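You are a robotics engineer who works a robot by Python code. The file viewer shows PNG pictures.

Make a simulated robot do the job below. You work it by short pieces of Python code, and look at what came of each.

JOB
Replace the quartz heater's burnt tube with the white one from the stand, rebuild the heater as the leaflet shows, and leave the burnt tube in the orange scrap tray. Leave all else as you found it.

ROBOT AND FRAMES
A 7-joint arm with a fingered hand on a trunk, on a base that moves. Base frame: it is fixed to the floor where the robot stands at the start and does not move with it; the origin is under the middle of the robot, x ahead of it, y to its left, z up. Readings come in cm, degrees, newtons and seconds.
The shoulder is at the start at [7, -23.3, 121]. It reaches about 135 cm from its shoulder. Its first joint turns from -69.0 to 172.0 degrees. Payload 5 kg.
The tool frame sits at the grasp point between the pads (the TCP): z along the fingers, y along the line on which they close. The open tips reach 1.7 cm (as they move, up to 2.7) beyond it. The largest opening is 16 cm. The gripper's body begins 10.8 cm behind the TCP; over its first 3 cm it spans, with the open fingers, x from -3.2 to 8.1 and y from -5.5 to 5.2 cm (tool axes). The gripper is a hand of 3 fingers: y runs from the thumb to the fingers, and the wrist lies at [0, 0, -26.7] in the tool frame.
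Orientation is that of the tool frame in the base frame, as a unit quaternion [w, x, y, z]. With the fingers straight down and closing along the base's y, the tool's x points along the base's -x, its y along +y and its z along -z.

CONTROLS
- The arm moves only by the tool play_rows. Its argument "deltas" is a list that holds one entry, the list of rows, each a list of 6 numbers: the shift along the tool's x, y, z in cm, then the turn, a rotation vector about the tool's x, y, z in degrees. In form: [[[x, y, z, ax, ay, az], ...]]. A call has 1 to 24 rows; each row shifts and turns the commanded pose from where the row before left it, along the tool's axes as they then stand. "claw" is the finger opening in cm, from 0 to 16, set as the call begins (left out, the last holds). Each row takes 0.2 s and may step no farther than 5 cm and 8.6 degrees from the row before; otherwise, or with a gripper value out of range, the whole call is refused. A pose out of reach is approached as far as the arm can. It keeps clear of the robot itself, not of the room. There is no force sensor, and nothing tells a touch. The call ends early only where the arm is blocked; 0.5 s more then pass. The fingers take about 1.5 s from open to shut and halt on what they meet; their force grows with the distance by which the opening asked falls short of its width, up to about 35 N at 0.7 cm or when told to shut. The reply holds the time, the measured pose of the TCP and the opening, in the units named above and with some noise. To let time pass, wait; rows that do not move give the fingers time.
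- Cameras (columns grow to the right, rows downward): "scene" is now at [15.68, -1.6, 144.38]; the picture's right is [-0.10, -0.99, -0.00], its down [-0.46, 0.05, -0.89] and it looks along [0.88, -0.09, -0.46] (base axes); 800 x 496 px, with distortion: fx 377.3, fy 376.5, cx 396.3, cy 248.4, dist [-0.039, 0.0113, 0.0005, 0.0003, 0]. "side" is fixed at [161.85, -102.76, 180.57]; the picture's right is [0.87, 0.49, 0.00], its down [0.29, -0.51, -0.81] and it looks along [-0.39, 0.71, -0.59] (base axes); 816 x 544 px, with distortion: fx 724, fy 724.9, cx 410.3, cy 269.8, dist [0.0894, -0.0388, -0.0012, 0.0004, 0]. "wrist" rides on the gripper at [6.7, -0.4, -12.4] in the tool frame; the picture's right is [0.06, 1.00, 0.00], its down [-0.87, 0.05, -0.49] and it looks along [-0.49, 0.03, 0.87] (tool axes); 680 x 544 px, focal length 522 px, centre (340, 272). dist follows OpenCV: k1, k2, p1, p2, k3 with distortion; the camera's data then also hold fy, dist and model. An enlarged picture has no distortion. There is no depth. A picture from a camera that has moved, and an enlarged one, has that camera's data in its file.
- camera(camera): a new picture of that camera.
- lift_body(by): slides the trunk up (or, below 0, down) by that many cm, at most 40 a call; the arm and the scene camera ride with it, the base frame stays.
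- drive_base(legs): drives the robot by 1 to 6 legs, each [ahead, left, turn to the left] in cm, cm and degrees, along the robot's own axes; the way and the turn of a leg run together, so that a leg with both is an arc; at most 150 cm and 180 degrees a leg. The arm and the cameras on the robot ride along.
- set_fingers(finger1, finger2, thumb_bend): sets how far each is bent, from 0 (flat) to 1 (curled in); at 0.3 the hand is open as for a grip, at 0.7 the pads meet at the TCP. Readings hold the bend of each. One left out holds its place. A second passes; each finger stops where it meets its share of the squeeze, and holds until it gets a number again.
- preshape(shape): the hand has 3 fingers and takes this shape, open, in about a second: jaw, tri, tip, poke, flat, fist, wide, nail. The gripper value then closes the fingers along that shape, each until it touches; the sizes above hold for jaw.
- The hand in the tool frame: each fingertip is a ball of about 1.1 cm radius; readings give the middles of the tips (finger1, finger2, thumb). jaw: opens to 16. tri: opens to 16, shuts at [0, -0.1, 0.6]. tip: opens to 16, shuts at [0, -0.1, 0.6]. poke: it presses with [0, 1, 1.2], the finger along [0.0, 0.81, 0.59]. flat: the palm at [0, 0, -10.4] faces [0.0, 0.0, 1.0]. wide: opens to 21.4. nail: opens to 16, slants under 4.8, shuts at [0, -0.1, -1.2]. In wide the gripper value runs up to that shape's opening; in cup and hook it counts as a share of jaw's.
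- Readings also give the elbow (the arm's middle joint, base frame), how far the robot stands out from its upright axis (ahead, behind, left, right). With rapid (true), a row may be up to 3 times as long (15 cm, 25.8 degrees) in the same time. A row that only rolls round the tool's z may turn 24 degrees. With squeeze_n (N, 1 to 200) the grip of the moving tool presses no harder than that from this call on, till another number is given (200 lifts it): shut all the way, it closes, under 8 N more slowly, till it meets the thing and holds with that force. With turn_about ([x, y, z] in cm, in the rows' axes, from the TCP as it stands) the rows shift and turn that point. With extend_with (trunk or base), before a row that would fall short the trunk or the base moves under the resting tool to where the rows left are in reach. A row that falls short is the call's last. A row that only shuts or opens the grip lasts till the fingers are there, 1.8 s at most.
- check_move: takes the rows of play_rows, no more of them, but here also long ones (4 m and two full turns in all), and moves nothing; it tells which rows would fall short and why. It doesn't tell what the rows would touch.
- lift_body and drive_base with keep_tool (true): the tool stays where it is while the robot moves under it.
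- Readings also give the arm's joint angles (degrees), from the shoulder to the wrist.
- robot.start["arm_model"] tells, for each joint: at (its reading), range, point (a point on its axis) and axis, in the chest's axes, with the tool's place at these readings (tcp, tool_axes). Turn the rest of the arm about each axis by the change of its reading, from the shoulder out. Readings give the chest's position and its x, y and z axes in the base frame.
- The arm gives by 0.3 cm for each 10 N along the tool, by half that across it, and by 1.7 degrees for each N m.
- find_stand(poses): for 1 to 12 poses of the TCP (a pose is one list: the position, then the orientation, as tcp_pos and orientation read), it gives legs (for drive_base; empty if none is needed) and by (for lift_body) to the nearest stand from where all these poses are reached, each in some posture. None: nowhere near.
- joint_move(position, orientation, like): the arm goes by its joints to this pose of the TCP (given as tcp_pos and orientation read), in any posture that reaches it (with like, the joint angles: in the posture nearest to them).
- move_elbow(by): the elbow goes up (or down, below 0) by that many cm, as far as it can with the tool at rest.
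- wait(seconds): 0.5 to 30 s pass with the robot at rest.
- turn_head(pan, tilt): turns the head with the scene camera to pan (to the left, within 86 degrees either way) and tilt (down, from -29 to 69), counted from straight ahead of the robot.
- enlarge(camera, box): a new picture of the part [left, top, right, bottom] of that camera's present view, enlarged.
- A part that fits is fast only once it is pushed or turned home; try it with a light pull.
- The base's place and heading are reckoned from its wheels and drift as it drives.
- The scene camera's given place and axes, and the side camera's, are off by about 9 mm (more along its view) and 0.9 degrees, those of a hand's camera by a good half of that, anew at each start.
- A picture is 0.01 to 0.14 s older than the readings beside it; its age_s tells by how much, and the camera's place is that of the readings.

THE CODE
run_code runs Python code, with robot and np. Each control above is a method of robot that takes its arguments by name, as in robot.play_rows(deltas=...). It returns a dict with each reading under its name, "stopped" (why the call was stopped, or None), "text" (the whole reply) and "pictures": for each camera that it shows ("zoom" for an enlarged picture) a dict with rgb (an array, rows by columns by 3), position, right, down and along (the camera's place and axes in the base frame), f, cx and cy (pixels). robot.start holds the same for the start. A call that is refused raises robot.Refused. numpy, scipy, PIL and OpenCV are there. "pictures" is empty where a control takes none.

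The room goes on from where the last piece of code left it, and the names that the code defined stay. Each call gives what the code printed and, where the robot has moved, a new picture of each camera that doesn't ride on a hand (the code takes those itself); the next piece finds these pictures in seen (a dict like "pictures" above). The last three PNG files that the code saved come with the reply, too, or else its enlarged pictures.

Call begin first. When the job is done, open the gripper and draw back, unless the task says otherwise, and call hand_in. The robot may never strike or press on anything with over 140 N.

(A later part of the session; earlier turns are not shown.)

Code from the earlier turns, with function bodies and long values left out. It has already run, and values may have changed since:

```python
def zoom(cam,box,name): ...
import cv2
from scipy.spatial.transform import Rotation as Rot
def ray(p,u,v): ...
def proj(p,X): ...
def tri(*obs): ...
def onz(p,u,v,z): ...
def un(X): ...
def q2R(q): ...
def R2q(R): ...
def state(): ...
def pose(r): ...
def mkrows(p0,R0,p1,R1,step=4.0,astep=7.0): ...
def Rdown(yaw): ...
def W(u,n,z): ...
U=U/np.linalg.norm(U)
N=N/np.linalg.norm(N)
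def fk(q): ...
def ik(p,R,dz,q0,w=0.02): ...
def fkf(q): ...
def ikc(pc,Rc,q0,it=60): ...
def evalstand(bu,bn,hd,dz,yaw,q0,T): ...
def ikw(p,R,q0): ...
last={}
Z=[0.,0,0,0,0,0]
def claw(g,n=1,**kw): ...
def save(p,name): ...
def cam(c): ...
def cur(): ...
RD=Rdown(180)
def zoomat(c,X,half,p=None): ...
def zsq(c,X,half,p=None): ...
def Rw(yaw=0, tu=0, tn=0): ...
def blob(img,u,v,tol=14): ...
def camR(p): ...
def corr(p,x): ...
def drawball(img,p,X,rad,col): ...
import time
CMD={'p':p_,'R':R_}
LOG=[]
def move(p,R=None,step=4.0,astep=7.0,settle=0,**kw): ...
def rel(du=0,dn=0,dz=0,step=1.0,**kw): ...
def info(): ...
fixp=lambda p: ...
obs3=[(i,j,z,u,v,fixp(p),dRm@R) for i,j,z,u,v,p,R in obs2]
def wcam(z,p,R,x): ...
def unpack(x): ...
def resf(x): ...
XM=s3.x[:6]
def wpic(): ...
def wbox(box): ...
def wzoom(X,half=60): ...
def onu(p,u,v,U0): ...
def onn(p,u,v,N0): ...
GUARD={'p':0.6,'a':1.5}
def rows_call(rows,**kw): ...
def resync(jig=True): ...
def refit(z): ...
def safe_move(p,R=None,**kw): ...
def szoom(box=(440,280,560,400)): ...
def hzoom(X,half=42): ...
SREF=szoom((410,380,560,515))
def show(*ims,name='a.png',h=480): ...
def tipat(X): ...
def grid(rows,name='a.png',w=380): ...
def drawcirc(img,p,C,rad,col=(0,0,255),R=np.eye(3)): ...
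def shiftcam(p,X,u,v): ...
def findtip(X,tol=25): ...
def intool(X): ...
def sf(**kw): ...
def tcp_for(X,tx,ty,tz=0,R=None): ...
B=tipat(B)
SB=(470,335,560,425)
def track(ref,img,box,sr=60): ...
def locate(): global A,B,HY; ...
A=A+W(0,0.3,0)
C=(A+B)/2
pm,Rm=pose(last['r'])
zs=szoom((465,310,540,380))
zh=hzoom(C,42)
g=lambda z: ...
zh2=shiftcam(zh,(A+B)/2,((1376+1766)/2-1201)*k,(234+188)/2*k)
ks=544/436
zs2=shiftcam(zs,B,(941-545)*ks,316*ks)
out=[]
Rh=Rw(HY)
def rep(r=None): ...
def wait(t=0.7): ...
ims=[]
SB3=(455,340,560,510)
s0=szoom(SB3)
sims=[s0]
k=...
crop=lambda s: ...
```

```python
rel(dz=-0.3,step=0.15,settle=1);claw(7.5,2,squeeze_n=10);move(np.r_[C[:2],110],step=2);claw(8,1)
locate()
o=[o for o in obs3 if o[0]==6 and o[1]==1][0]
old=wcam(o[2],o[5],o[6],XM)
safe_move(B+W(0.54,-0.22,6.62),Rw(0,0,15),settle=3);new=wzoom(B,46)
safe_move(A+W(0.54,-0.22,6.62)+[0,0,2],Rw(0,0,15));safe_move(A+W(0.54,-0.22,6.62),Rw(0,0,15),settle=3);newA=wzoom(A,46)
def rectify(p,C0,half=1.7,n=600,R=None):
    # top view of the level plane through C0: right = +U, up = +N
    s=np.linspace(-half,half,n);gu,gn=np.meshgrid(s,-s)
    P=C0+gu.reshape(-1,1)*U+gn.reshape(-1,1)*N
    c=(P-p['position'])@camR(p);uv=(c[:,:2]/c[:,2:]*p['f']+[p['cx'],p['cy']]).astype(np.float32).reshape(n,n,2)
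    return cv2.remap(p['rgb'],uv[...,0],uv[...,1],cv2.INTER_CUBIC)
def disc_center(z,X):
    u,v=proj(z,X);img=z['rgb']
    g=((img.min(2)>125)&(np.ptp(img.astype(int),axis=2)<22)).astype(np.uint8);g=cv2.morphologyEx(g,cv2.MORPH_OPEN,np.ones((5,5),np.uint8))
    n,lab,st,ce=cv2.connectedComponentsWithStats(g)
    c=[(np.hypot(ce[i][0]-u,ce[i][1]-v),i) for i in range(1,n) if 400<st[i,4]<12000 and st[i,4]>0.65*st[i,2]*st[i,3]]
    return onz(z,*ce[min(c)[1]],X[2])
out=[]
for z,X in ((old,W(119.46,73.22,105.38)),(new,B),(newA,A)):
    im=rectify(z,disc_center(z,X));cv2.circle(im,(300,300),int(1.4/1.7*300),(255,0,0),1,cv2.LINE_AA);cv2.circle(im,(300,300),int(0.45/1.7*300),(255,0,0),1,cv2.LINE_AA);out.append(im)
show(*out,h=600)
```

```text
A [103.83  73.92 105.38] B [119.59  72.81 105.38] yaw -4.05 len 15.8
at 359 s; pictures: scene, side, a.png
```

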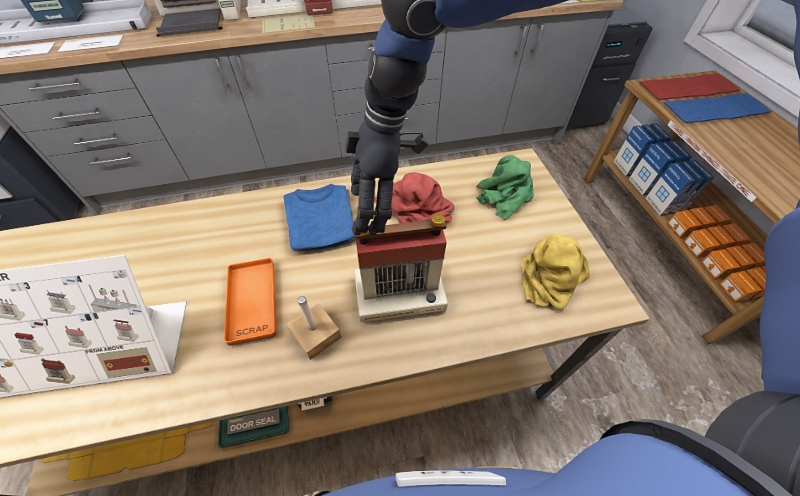

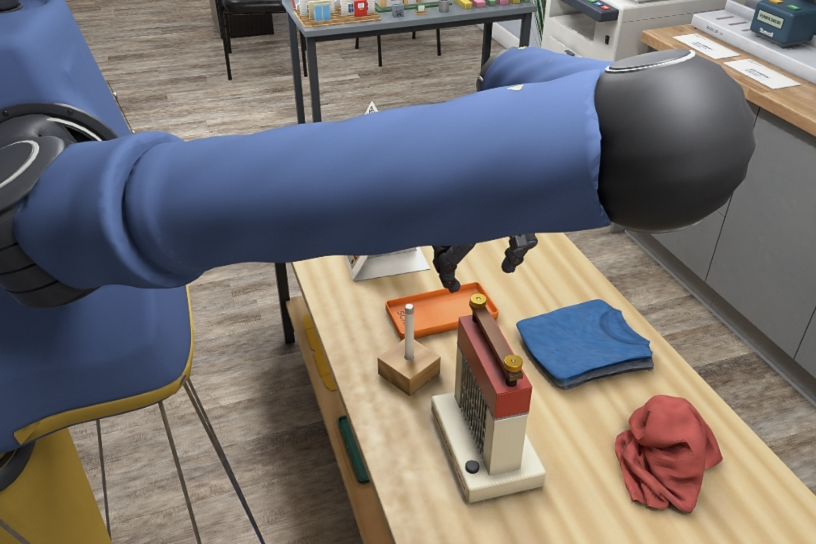

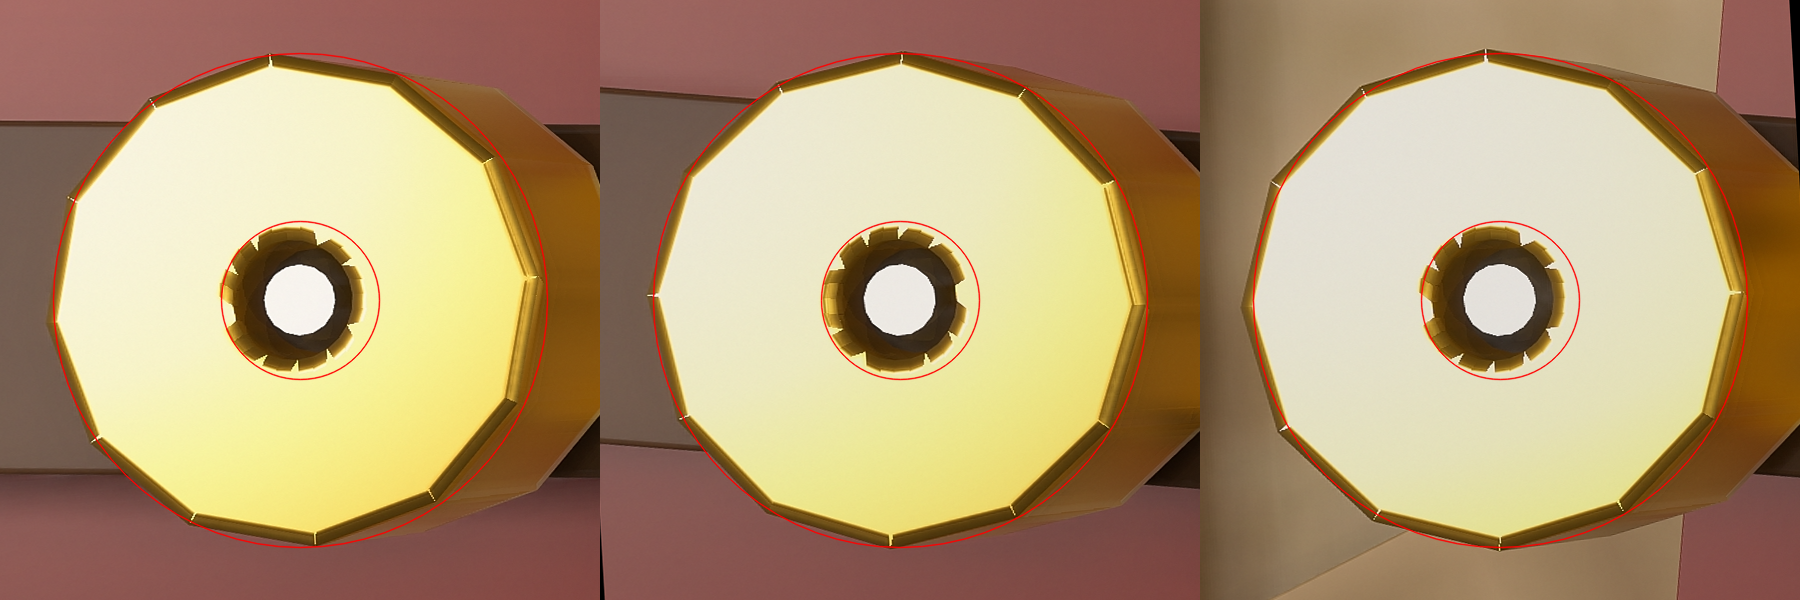

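```python
safe_move(W(112,73.3,113),RD);locate()
PT=np.array([0.765,-0.05,0.])
def spin_to(X,yaw,dz=0,t=None,astep=8.0,settle=0):
    # turn the hand about the upright through X; X keeps the tool coordinates t
    t=PT if t is None else t
    y0=np.degrees(Rot.from_matrix(CMD['R']@RD.T).as_rotvec()[2]);z0=CMD['p'][2]
    n=int(max(1,np.ceil(abs(yaw-y0)/astep)));rows=[];p,R=CMD['p'],CMD['R']
    for i in range(1,n+1):
        R1=Rw(y0+(yaw-y0)*i/n);p1=X-R1@t;p1[2]=z0+dz*i/n
        rows+=mkrows(p,R,p1,R1,4.9,8.5);p,R=p1,R1
    rows+=[Z]*settle
    for i in range(0,len(rows),24): r=rows_call(rows[i:i+24])
    return r
claw(3.8,1,squeeze_n=10);sf(finger2=0.3)
move(tcp_for(B,0.765,-0.05,2.5,Rw(HY-50)),Rw(HY-50),settle=2);B=tipat(B);print(un(B))
move(tcp_for(B,0.765,-0.05,-0.2),step=0.7,settle=2);t=tipat(B);print(intool(t));B=t
move(tcp_for(B,0.765,-0.05,-0.2),settle=2);print(intool(tipat(B)))
rows_call([Z],squeeze_n=2)
sf(finger1=0.66,thumb_bend=0.67)
for k in range(4): wait(0.8);rep()
ims=[wzoom(B,100)];s0=szoom(SB)
spin_to(B,HY-20,settle=1);rep();ims.append(wzoom(B,100))
show(*ims,s0)
```

```text
A [103.78  73.99 105.38] B [119.6   72.84 105.38] yaw -4.14 len 15.86
{'finger2': 0.3} 364.8 [0.6, 0.48, 0.61] [[1.48, 3.04, 0.73], [-1.49, 5.41, 0.9], [-0.02, -3.08, 0.52]] err [-0.11  0.05 -0.06]
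[119.49  72.84 105.38]
[ 0.81 -0.04 -0.2 ]
[ 0.83 -0.05 -0.2 ]
{'finger1': 0.66, 'thumb_bend': 0.67} 371.1 [0.62, 0.31, 0.64] [[1.46, 2.46, 0.63], [-1.52, 8.82, 0.74], [-0.02, -2.58, 0.51]] err [-0.09  0.18  0.07]
371.9 [0.64, 0.3, 0.66] 3.28 [[1.59, 2.23, 0.68], [-1.47, 9.03, 0.68], [0.01, -2.31, 0.62]] [-0.06  0.2   0.15]
372.7 [0.64, 0.3, 0.65] 3.27 [[1.59, 2.23, 0.68], [-1.47, 9.03, 0.68], [0.01, -2.31, 0.62]] [-0.08  0.2   0.16]
373.5 [0.64, 0.3, 0.65] 3.27 [[1.59, 2.23, 0.68], [-1.47, 9.03, 0.68], [0.01, -2.31, 0.62]] [-0.08  0.2   0.16]
374.3 [0.64, 0.3, 0.65] 3.27 [[1.59, 2.23, 0.68], [-1.47, 9.03, 0.68], [0.01, -2.31, 0.62]] [-0.07  0.19  0.16]
375.6 [0.65, 0.3, 0.66] 2.79 [[1.59, 1.97, 0.67], [-1.47, 9.03, 0.68], [0.02, -1.99, 0.52]] [-0.07  0.17  0.15]
at 376 s; pictures: scene, side, a.png
```

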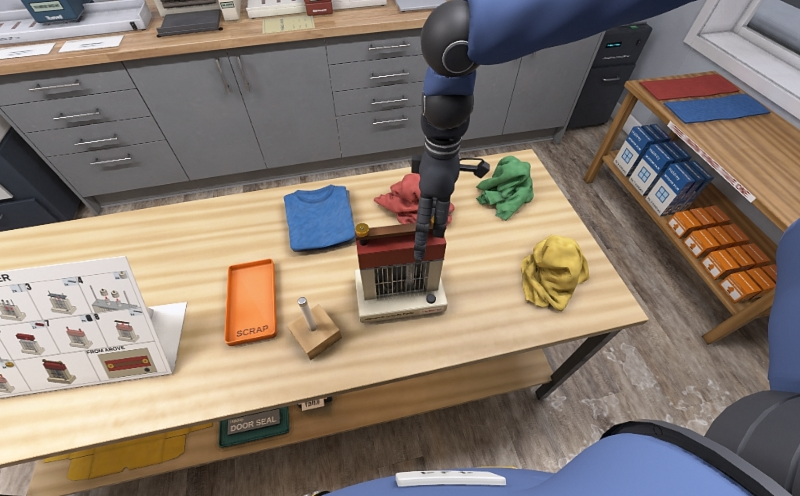

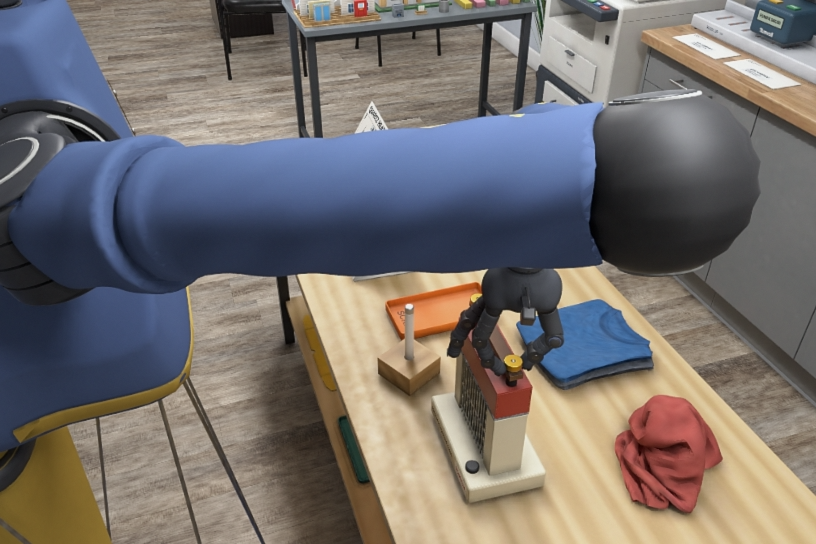

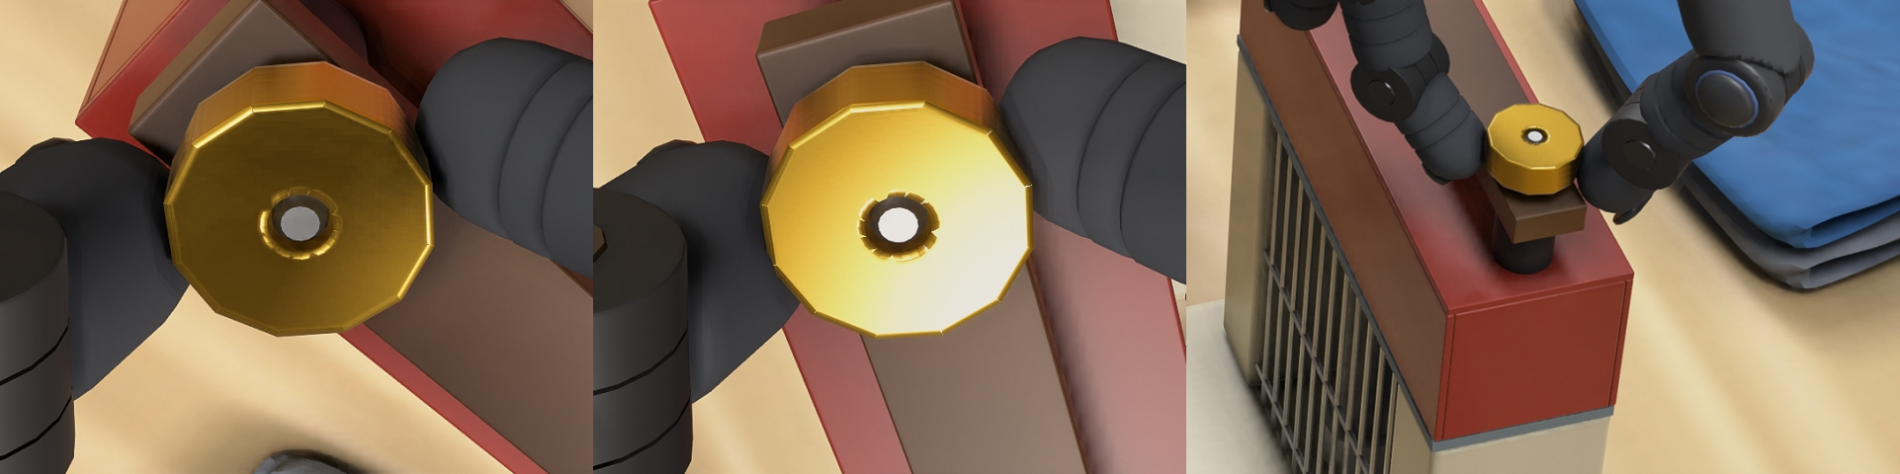

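```python
def bore(X,half=0.8,n=300):
    z=wzoom(X,46)
    try: c=disc_center(z,X)
    except Exception: c=X
    im=rectify(z,c,half,n);return np.clip(255*(im/255.)**0.8,0,255).astype(np.uint8)
ims=[bore(B,1.6,380)]
for y in (-12,-4,4,12):
    spin_to(B,HY+y,settle=1);rep();ims.append(bore(B,1.6,380))
show(*ims,h=380)
```

```text
376.7 [0.64, 0.3, 0.67] 3.02 [[1.54, 2.22, 0.74], [-1.47, 9.03, 0.68], [0.02, -1.99, 0.52]] [-0.17  0.37  0.14]
377.8 [0.63, 0.3, 0.67] 3.17 [[1.54, 2.22, 0.74], [-1.47, 9.03, 0.68], [0.05, -2.03, 0.62]] [-0.08  0.21  0.05]
378.8 [0.63, 0.3, 0.67] 3.17 [[1.54, 2.22, 0.74], [-1.47, 9.03, 0.68], [0.05, -2.03, 0.62]] [-0.12  0.34  0.07]
379.7 [0.63, 0.3, 0.67] 3.12 [[1.46, 2.4, 0.63], [-1.47, 9.03, 0.68], [-0.03, -2.0, 0.56]] [-0.27  0.22  0.26]
at 380 s; pictures: scene, side, a.png
```

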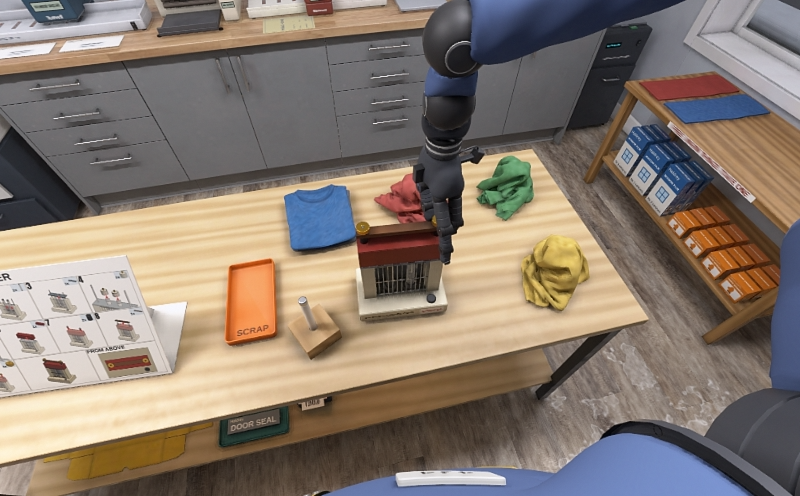

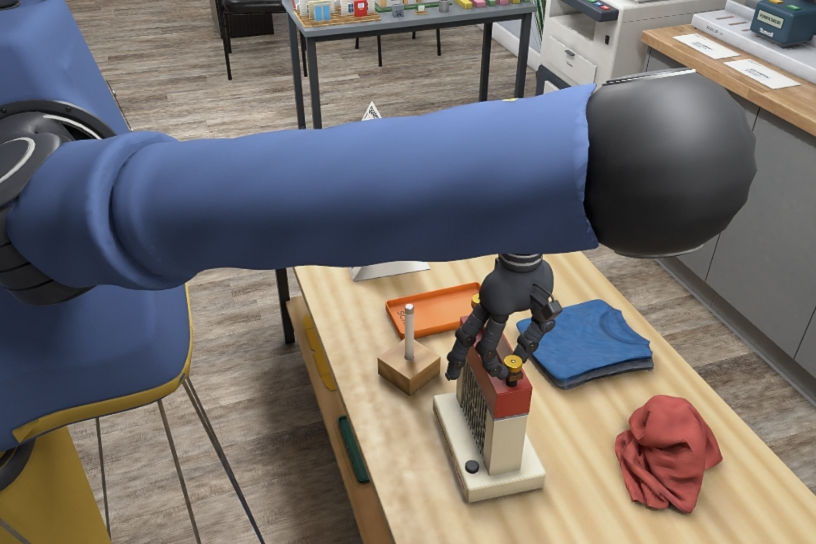

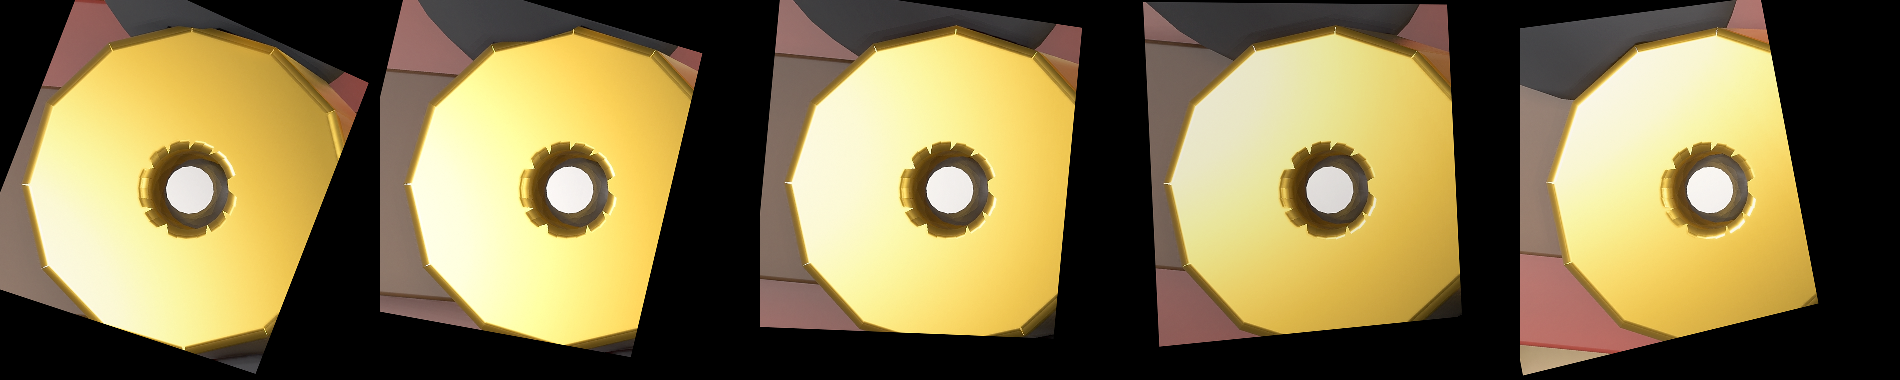

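```python
t0=wait(0.5)['time'];zz=[]
for k in range(6):
    zz.append(wzoom(B,100));time.sleep(0.3)
print('time passed',wait(0.5)['time']-t0)
for z in zz[1:]: print(track(zz[0],z,(290,210,390,300),20),track(zz[0],z,(30,150,130,260),20),track(zz[0],z,(520,40,640,160),20))
print(last['r']['text'])
s2_=szoom((410,380,560,515))
show(zz[0],zz[-1],cv2.addWeighted(s2_['rgb'],0.5,SREF['rgb'],0.5,0))
```

```text
time passed 0.9000000000000341
(2, 3, 1.0) (2, -1, 0.99) (3, -2, 0.97)
(2, 3, 1.0) (2, -1, 0.99) (3, -2, 0.97)
(2, 3, 1.0) (2, -1, 0.99) (3, -2, 0.97)
(2, 3, 1.0) (2, -1, 0.99) (3, -2, 0.97)
(2, 3, 1.0) (2, -1, 0.99) (3, -2, 0.97)
time: 381.1
tcp_pos: [136.81, -25.61, 105.46]
orientation: [-0.005, 0.956, -0.293, -0.001]
finger_gap: 3.23
shape: fingers
bend: [0.63, 0.3, 0.67]
fingertips: [[1.51, 2.45, 0.75], [-1.47, 9.03, 0.68], [-0.03, -2.0, 0.56]]
joint angles: [113.1, 39.2, -123.2, 124.6, -65.1, 4.0, -17.8]
elbow: [155.04, -59.68, 159.02]
trunk travel left (down, up): [-82.2, 11.8]
robot x, y, heading: [79.9, -57.66, 46.7]
stands out: [69.7, 28.0, 28.0, 66.4]
chest position: [80.73, -57.49, 143.07]
chest axes: [[0.6843, 0.7292, -0.004], [-0.7292, 0.6843, 0.003], [0.0049, 0.0008, 1.0]]
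head pan, tilt: [-11.9, 52.1]
at 381 s; pictures: scene, side, a.png
```

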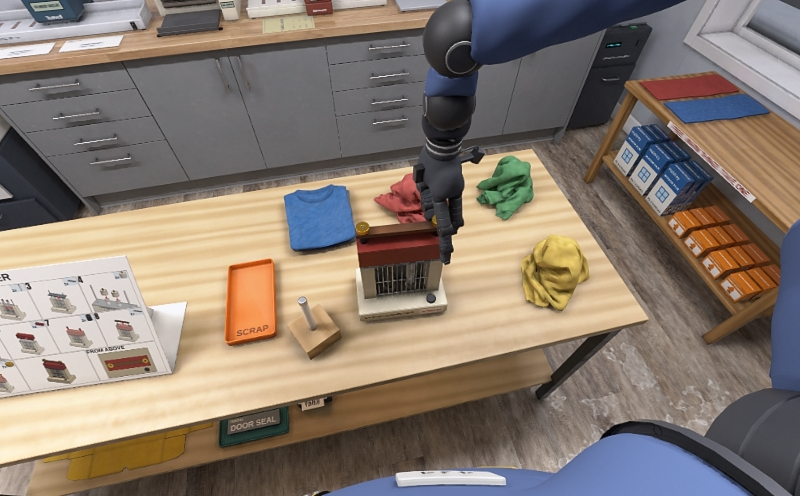

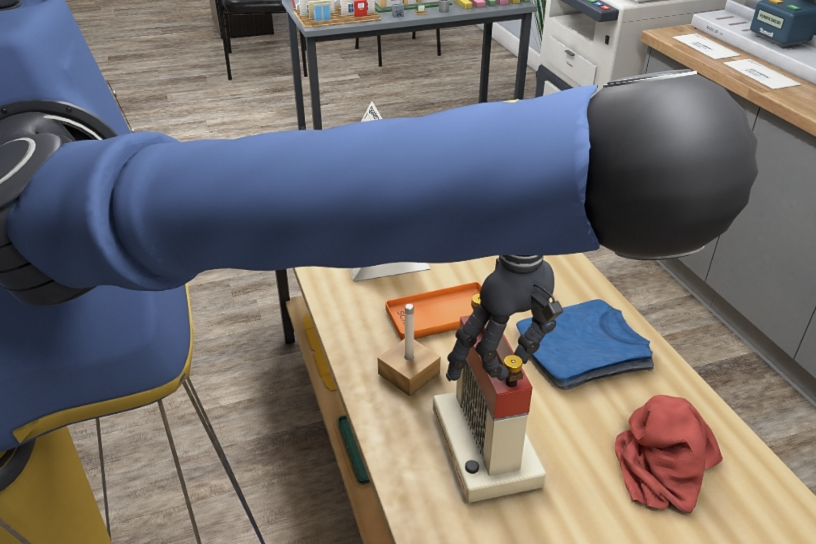

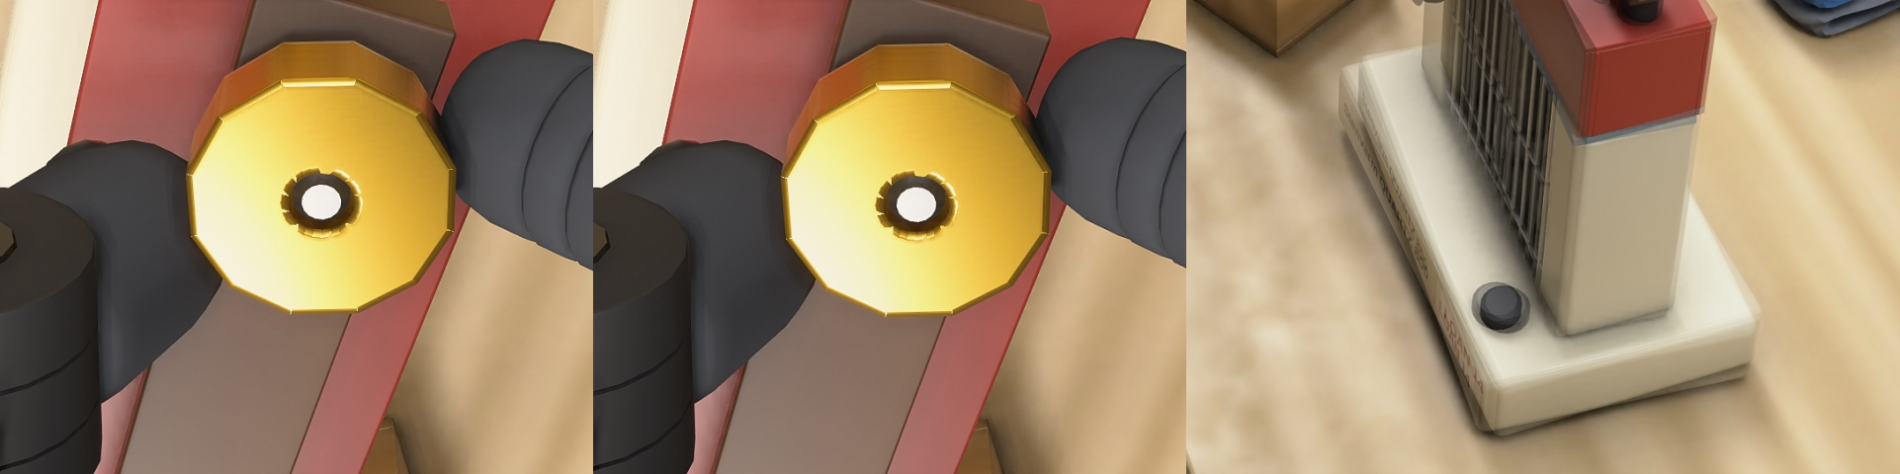

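```python
rows_call([Z],squeeze_n=10);sf(finger1=0.57,thumb_bend=0.57);rel(dz=4.5);claw(8,2);print(last['r']['shape'])
A=A+W(0,0.3,0);locate();C=(A+B)/2
claw(7.5,1);move(np.r_[C[:2],108],Rw(HY));move(np.r_[C[:2],98.6],step=1.5,settle=2);rep()
claw(6.3,1);claw(0,3,squeeze_n=4);claw(0,3,squeeze_n=25);rep()
s0=szoom(SB3);sims=[s0]
for k in range(5):
    rel(dz=0.3,step=0.1,settle=2);rep();s=szoom(SB3);sims.append(s)
    tb=track(s0,s,(265,370,330,440),30);tc=track(s0,s,(390,130,500,200),30);print('  base',tb,'cover',tc)
    if abs(tb[1])>4 or abs(tc[1])>6: break
show(*[crop(s) for s in (sims[0],sims[-1])],h=660)
```

```text
{'finger1': 0.57, 'thumb_bend': 0.57} 382.8 [0.57, 0.3, 0.56] [[1.46, 3.7, 0.59], [-1.47, 9.03, 0.68], [-0.08, -3.92, 0.49]] err [ 0.02  0.17 -0.09]
jaw
A [103.86  74.21 105.38] B [119.5   72.75 105.38] yaw -5.33 len 15.7
390.3 [0.52, 0.51, 0.52] 7.45 [[1.46, 4.8, 0.65], [-1.54, 4.9, 0.7], [0.01, -4.87, 0.55]] [ 0.05  0.15 -0.1 ]
393.0 [0.57, 0.57, 0.57] 5.3 [[1.53, 3.69, 0.6], [-1.58, 3.79, 0.67], [0.05, -3.81, 0.4]] [-0.04  0.09 -0.06]
394.1 [0.57, 0.57, 0.57] 5.26 [[1.53, 3.69, 0.6], [-1.58, 3.79, 0.67], [0.02, -3.7, 0.41]] [-0.02  0.17 -0.18]
  base (0, 0, 1.0) cover (0, 0, 1.0)
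395.2 [0.57, 0.57, 0.57] 5.2 [[1.56, 3.74, 0.67], [-1.58, 3.79, 0.67], [0.05, -3.76, 0.51]] [ 0.06  0.17 -0.58]
  base (0, 0, 1.0) cover (0, 0, 1.0)
396.3 [0.57, 0.57, 0.57] 5.15 [[1.56, 3.74, 0.67], [-1.58, 3.79, 0.67], [-0.07, -3.73, 0.49]] [ 0.08  0.22 -0.57]
  base (0, 0, 1.0) cover (0, 0, 1.0)
397.4 [0.57, 0.57, 0.57] 5.15 [[1.56, 3.74, 0.67], [-1.58, 3.79, 0.67], [0.06, -3.76, 0.52]] [-0.06  0.02 -0.53]
  base (0, 0, 1.0) cover (0, 0, 1.0)
398.5 [0.57, 0.57, 0.57] 5.15 [[1.56, 3.74, 0.67], [-1.58, 3.79, 0.67], [0.06, -3.76, 0.52]] [-0.08  0.12 -0.61]
  base (0, 0, 1.0) cover (0, 0, 1.0)
at 399 s; pictures: scene, side, a.png
```

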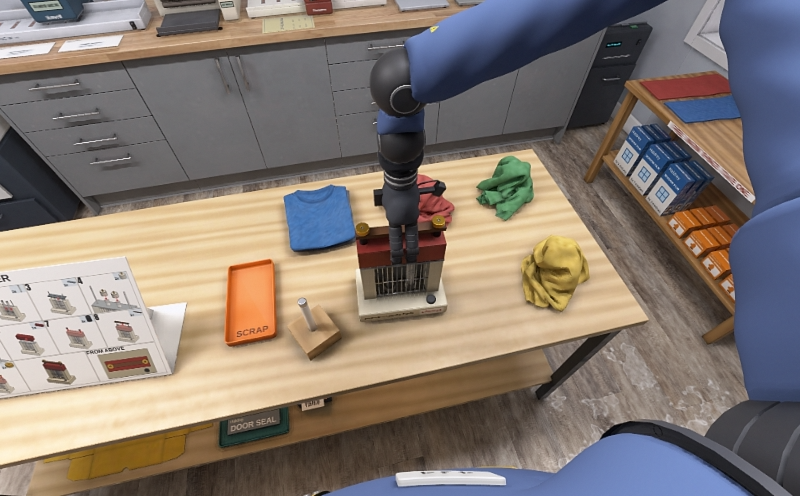

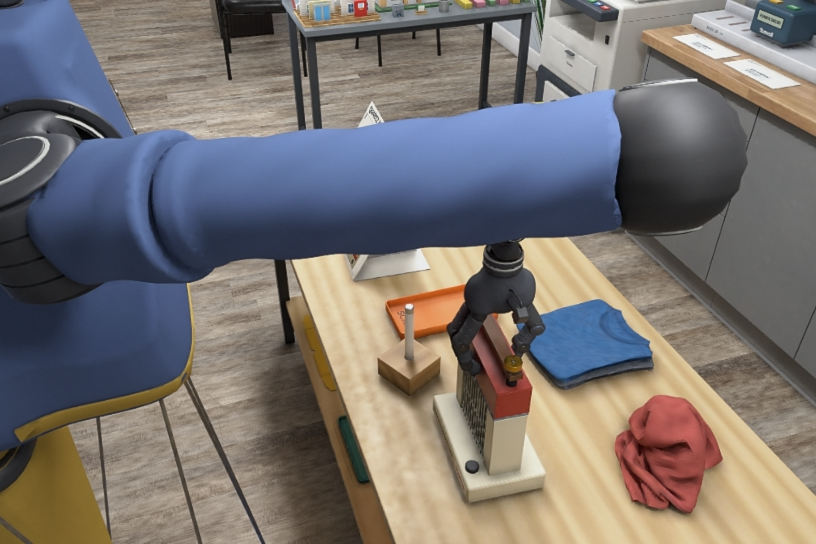

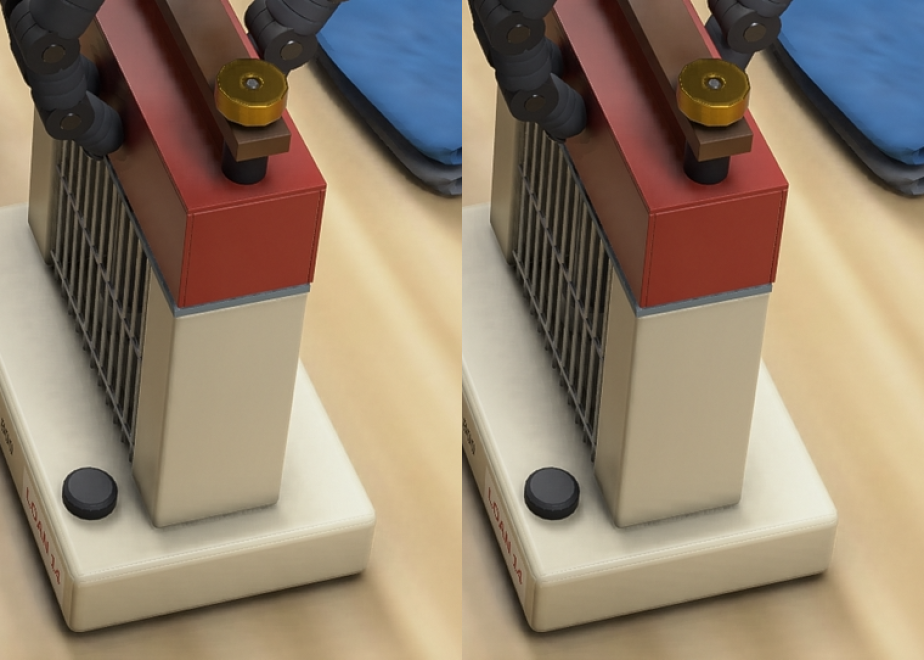

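```python
rel(dz=-0.5,step=0.25);claw(7.5,2,squeeze_n=10);move(np.r_[C[:2],110],step=2);claw(8,1)
locate()
rows_call([Z],squeeze_n=200)
dat=[]
for b in list(np.arange(0.56,0.721,0.02))+list(np.arange(0.71,0.56,-0.02)):
    r=robot.set_fingers(finger1=float(b),finger2=0.3,thumb_bend=float(b));last['r']=r
    dat.append([b]+r['fingertips'][0]+r['fingertips'][2]+[r['bend'][0],r['bend'][2]])
dat=np.array(dat);print(dat)
cf=np.polyfit(dat[:,2],dat[:,0],2);ct=np.polyfit(dat[:,5],dat[:,0],2)
print(np.std(np.polyval(cf,dat[:,2])-dat[:,0])*19,np.std(np.polyval(ct,dat[:,5])-dat[:,0])*19)
show(np.zeros((8,8,3),np.uint8),h=8)
```

```text
A [103.95  74.06 105.38] B [119.66  72.64 105.38] yaw -5.19 len 15.77
[[ 0.56  1.46  3.88  0.71  0.05 -3.95  0.48  0.56  0.56]
 [ 0.58  1.46  3.61  0.67  0.05 -3.85  0.48  0.57  0.57]
 [ 0.6   1.47  3.09  0.61  0.01 -3.27  0.53  0.6   0.6 ]
 [ 0.62  1.5   2.66  0.59 -0.03 -2.81  0.49  0.62  0.62]
 [ 0.64  1.55  2.35  0.74  0.02 -2.4   0.5   0.64  0.64]
 [ 0.66  1.55  1.95  0.64  0.07 -1.97  0.47  0.66  0.66]
 [ 0.68  1.51  1.39  0.63 -0.02 -1.56  0.52  0.68  0.68]
 [ 0.7   1.47  0.98  0.67 -0.01 -1.22  0.48  0.7   0.7 ]
 [ 0.72  1.47  0.67  0.42  0.04 -0.77  0.33  0.72  0.71]
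 [ 0.71  1.52  0.79  0.5   0.03 -1.07  0.45  0.71  0.71]
 [ 0.69  1.47  1.18  0.62  0.04 -1.41  0.54  0.69  0.69]
 [ 0.67  1.48  1.69  0.66 -0.04 -1.78  0.53  0.67  0.67]
 [ 0.65  1.49  2.09  0.58 -0.03 -2.2   0.49  0.65  0.65]
 [ 0.63  1.53  2.4   0.63 -0.03 -2.59  0.52  0.63  0.63]
 [ 0.61  1.47  2.87  0.64 -0.06 -2.96  0.53  0.61  0.61]
 [ 0.59  1.41  3.17  0.58 -0.01 -3.39  0.5   0.59  0.59]
 [ 0.57  1.48  3.77  0.56 -0.05 -3.98  0.47  0.56  0.56]]
0.0585022985516474 0.06090610710816124
at 420 s; pictures: scene, side, a.png
```

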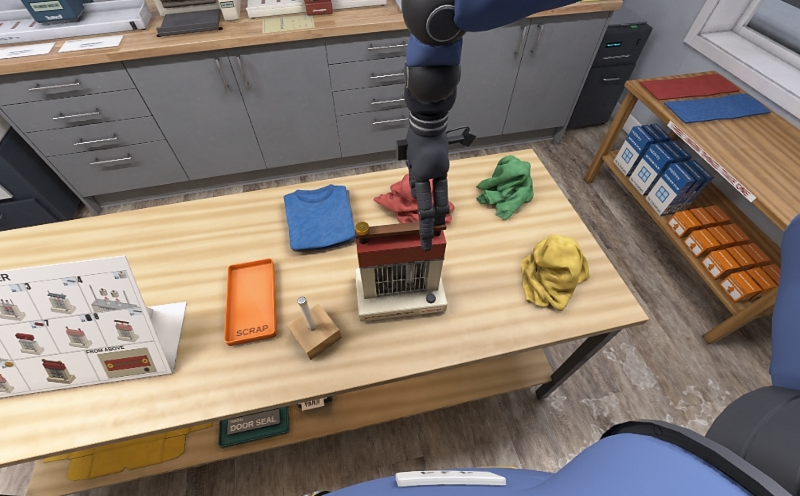

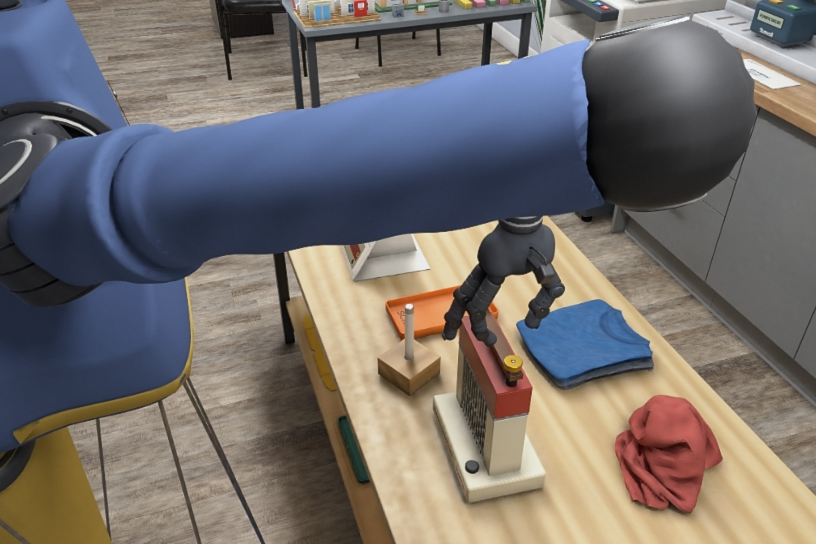

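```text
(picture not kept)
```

```python
cf=np.polyfit(dat[2:-1,2],dat[2:-1,0],1);ct=np.polyfit(dat[2:-1,5],dat[2:-1,0],1)
def pinch(b,**kw):
    r=robot.set_fingers(finger1=float(b),thumb_bend=float(b),**kw);last['r']=r;return r
PT=np.array([0.77,0.02,0])
pinch(0.61)
move(tcp_for(B,0.77,0.02,2.5,Rw(HY-40)),Rw(HY-40),settle=2);B=tipat(B)
move(tcp_for(B,0.77,0.02,-0.2),step=0.7,settle=2);B=tipat(B)
move(tcp_for(B,0.77,0.02,-0.2),settle=2);print(intool(tipat(B)))
ims=[bore(B,1.6,380)]
for b in (0.635,0.648,0.66):
    pinch(b);rep();print('  ',intool(tipat(B)))
for y in (-28,-16,-4,8):
    spin_to(B,HY+y,settle=1);rep();print('  ',intool(tipat(B)));ims.append(bore(B,1.6,380))
show(*ims,h=380)
```

```text
[ 0.75  0.02 -0.2 ]
425.7 [0.63, 0.3, 0.63] 3.76 [[1.44, 2.5, 0.57], [-1.61, 9.05, 0.59], [-0.03, -2.59, 0.55]] [ 0.07  0.13 -0.14]
   [ 0.73 -0.01 -0.2 ]
427.0 [0.64, 0.3, 0.64] 3.39 [[1.42, 2.33, 0.59], [-1.61, 9.05, 0.59], [-0.09, -2.43, 0.52]] [ 0.08  0.13 -0.14]
   [ 0.73  0.01 -0.2 ]
428.4 [0.64, 0.3, 0.65] 3.04 [[1.48, 2.12, 0.69], [-1.61, 9.05, 0.59], [-0.02, -2.1, 0.46]] [-0.13  0.12 -0.  ]
   [ 0.81  0.02 -0.2 ]
429.2 [0.65, 0.3, 0.66] 2.76 [[1.47, 2.07, 0.65], [-1.61, 9.05, 0.59], [-0.02, -2.1, 0.46]] [ 0.29  0.14 -0.  ]
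   [ 0.78  0.07 -0.2 ]
430.4 [0.66, 0.3, 0.65] 2.84 [[1.48, 1.9, 0.58], [-1.61, 9.05, 0.59], [-0.02, -2.1, 0.46]] [-0.04  0.12 -0.04]
   [ 0.93  0.02 -0.2 ]
431.4 [0.65, 0.3, 0.66] 3.06 [[1.43, 2.09, 0.69], [-1.61, 9.05, 0.59], [0.05, -2.15, 0.52]] [ 0.13  0.11 -0.05]
   [ 0.79  0.12 -0.2 ]
432.3 [0.64, 0.3, 0.65] 3.2 [[1.55, 2.34, 0.64], [-1.61, 9.05, 0.59], [0.05, -2.15, 0.52]] [-0.03  0.13  0.2 ]
   [ 1.02  0.12 -0.2 ]
at 432 s; pictures: scene, side, a.png
```

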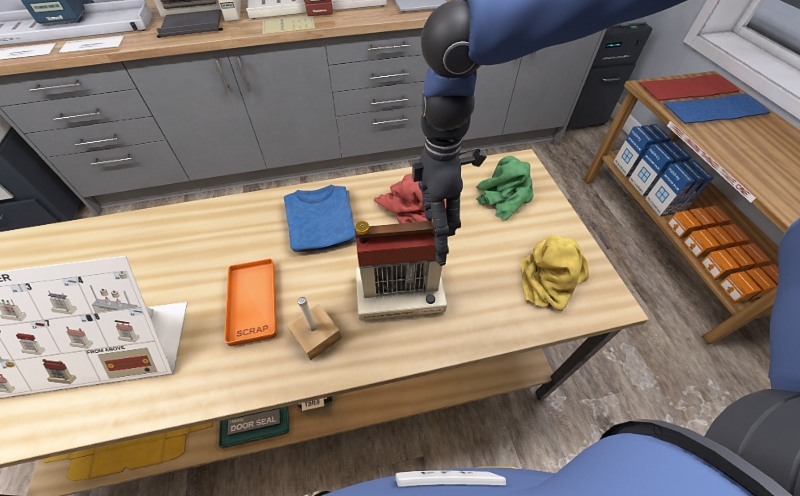

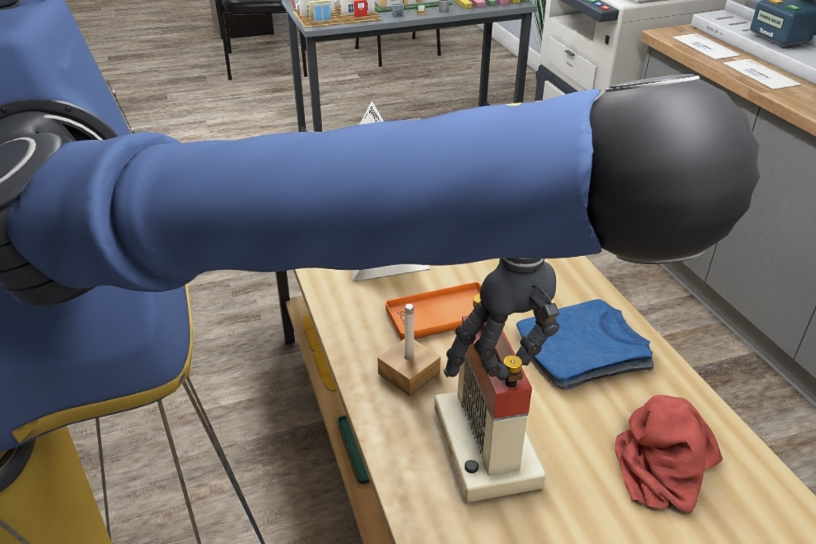

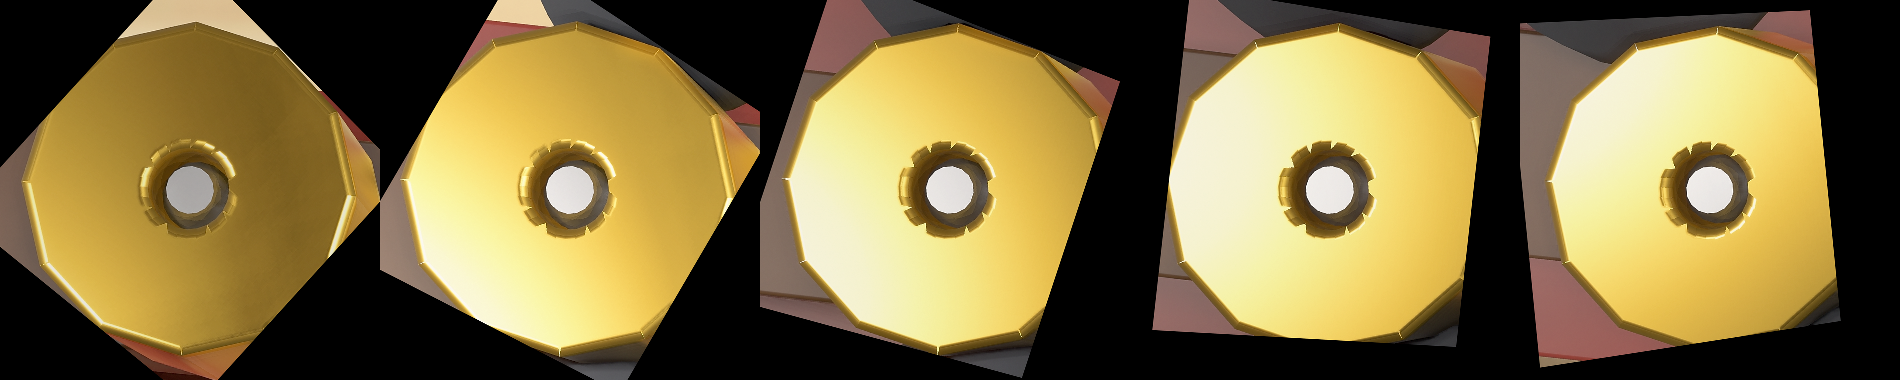

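```python
pinch(0.57);rel(dz=4.5);claw(8,2,squeeze_n=10)
A=A+W(0,0.3,0);locate();C=(A+B)/2
claw(7.5,1);move(np.r_[C[:2],108],Rw(HY));move(np.r_[C[:2],99.6],step=1.5,settle=2)
for zc in (99.6,100.2,100.6,100.9,101.2,101.5,101.8):
    claw(6.4,1,squeeze_n=10);move(np.r_[C[:2],zc],settle=1);e0=LOG[-1][2]
    claw(4.4,1,squeeze_n=2);wait(2.5);r=last['r'];t=np.array(r['fingertips'])
    print(zc,'ball above top %.2f'%(zc-0.55-100.6),'2N gap',r['finger_gap'],'span %.2f'%(t[:2,1].mean()-t[2,1]),'dz %.2f'%(r['tcp_pos'][2]-zc-e0),end=' | ')
    claw(4.4,1,squeeze_n=6);wait(1.5);r=last['r'];t=np.array(r['fingertips'])
    print('6N gap',r['finger_gap'],'span %.2f'%(t[:2,1].mean()-t[2,1]),'dz %.2f'%(r['tcp_pos'][2]-zc-e0),t[:,2])
zw=wzoom(CMD['p'],180);zs=szoom((465,320,545,395))
claw(6.6,1,squeeze_n=10)
show(g(zw),g(zs))
```

```text
A [103.94  74.44 105.38] B [119.52  72.63 105.38] yaw -6.65 len 15.68
99.6 ball above top -1.55 2N gap 5.51 span 7.92 dz 0.00 | 6N gap 5.34 span 7.63 dz 0.00 [0.72 0.68 0.52]
100.2 ball above top -0.95 2N gap 5.57 span 7.88 dz -0.09 | 6N gap 5.41 span 7.73 dz -0.08 [0.59 0.73 0.46]
100.6 ball above top -0.55 2N gap 5.6 span 7.73 dz -0.14 | 6N gap 5.45 span 7.50 dz -0.14 [0.56 0.64 0.42]
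100.9 ball above top -0.25 2N gap 5.51 span 7.75 dz -0.02 | 6N gap 5.42 span 7.71 dz -0.05 [0.64 0.66 0.5 ]
101.2 ball above top 0.05 2N gap 5.52 span 7.75 dz -0.02 | 6N gap 5.41 span 7.46 dz -0.04 [0.64 0.65 0.47]
101.5 ball above top 0.35 2N gap 5.53 span 7.80 dz -0.03 | 6N gap 5.47 span 7.59 dz -0.04 [0.63 0.63 0.48]
101.8 ball above top 0.65 2N gap 5.4 span 7.79 dz -0.02 | 6N gap 5.46 span 7.56 dz -0.04 [0.54 0.59 0.51]
at 490 s; pictures: scene, side, a.png
```

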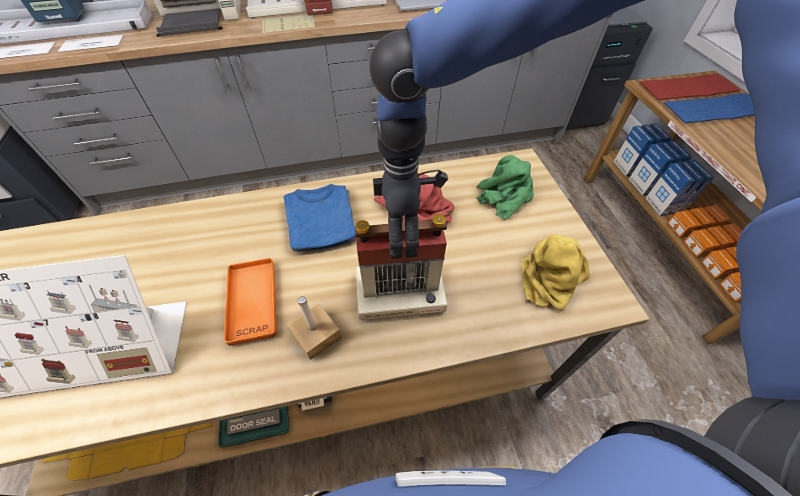

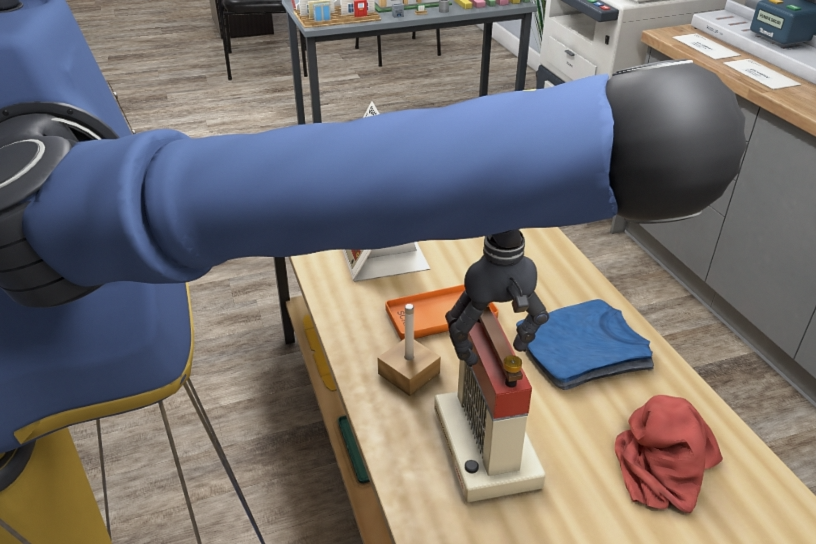

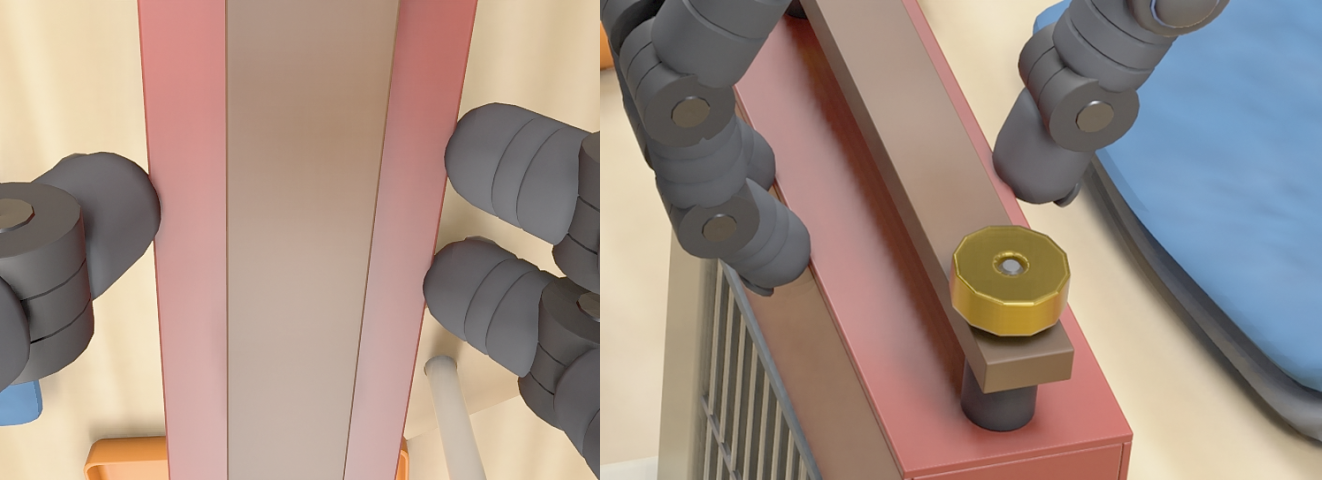

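```python
move(np.r_[C[:2],104.2],step=1.5,settle=2);claw(3.0,2,squeeze_n=10);rep()
claw(0,1,squeeze_n=2);rep()
ims=[]
for k in range(6): wait(0.5);rep()
ims.append(g(wzoom(CMD['p'],130)))
claw(0,1,squeeze_n=5);rep()
for k in range(4): wait(0.5);rep()
ims.append(g(wzoom(CMD['p'],130)));ims.append(g(szoom((465,310,540,380))))
claw(3.5,1,squeeze_n=10);rep()
show(*ims)
```

```text
492.8 [0.63, 0.63, 0.62] 3.17 [[1.47, 2.44, 0.55], [-1.54, 2.64, 0.57], [-0.04, -2.74, 0.44]] [-0.02  0.12  0.02]
494.1 [0.67, 0.66, 0.66] 1.09 [[1.48, 1.7, 0.72], [-1.48, 1.69, 0.71], [0.06, -2.16, 0.6]] [-0.09 -0.02  0.48]
494.6 [0.67, 0.67, 0.66] 0.89 [[1.43, 1.5, 0.79], [-1.57, 1.5, 0.75], [-0.01, -2.33, 0.59]] [-0.09 -0.04  0.41]
495.1 [0.67, 0.67, 0.65] 1.3 [[1.53, 1.66, 0.75], [-1.53, 1.58, 0.71], [-0.08, -2.15, 0.51]] [-0.08  0.02  0.39]
495.6 [0.67, 0.67, 0.65] 1.31 [[1.53, 1.66, 0.75], [-1.53, 1.58, 0.71], [-0.08, -2.15, 0.51]] [-0.08  0.03  0.41]
496.1 [0.67, 0.67, 0.65] 1.31 [[1.53, 1.66, 0.75], [-1.53, 1.58, 0.71], [-0.08, -2.15, 0.51]] [-0.08  0.03  0.41]
496.7 [0.67, 0.67, 0.65] 1.31 [[1.53, 1.66, 0.75], [-1.53, 1.58, 0.71], [-0.08, -2.15, 0.51]] [-0.08  0.02  0.41]
497.2 [0.67, 0.67, 0.65] 1.31 [[1.53, 1.66, 0.75], [-1.53, 1.58, 0.71], [-0.08, -2.15, 0.51]] [-0.08  0.03  0.42]
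497.8 [0.67, 0.67, 0.66] 1.09 [[1.5, 1.48, 0.72], [-1.59, 1.55, 0.71], [0.0, -2.03, 0.52]] [-0.06  0.03  0.62]
498.3 [0.7, 0.7, 0.66] 1.15 [[1.47, 1.1, 0.63], [-1.55, 1.15, 0.65], [0.04, -1.6, 0.32]] [-0.2  -0.09  1.06]
498.8 [0.7, 0.7, 0.66] 1.13 [[1.5, 1.05, 0.41], [-1.54, 1.04, 0.43], [0.04, -1.6, 0.32]] [-0.22 -0.08  1.08]
499.3 [0.7, 0.7, 0.66] 1.13 [[1.5, 1.05, 0.41], [-1.54, 1.04, 0.43], [0.04, -1.6, 0.32]] [-0.22 -0.08  1.08]
499.8 [0.7, 0.7, 0.66] 1.13 [[1.46, 1.11, 0.59], [-1.54, 1.04, 0.43], [0.04, -1.6, 0.32]] [-0.22 -0.08  1.09]
501.1 [0.61, 0.61, 0.62] 3.39 [[1.43, 2.74, 0.75], [-1.4, 2.81, 0.63], [-0.05, -2.93, 0.51]] [-0.11  0.1   0.07]
at 501 s; pictures: scene, side, a.png
```

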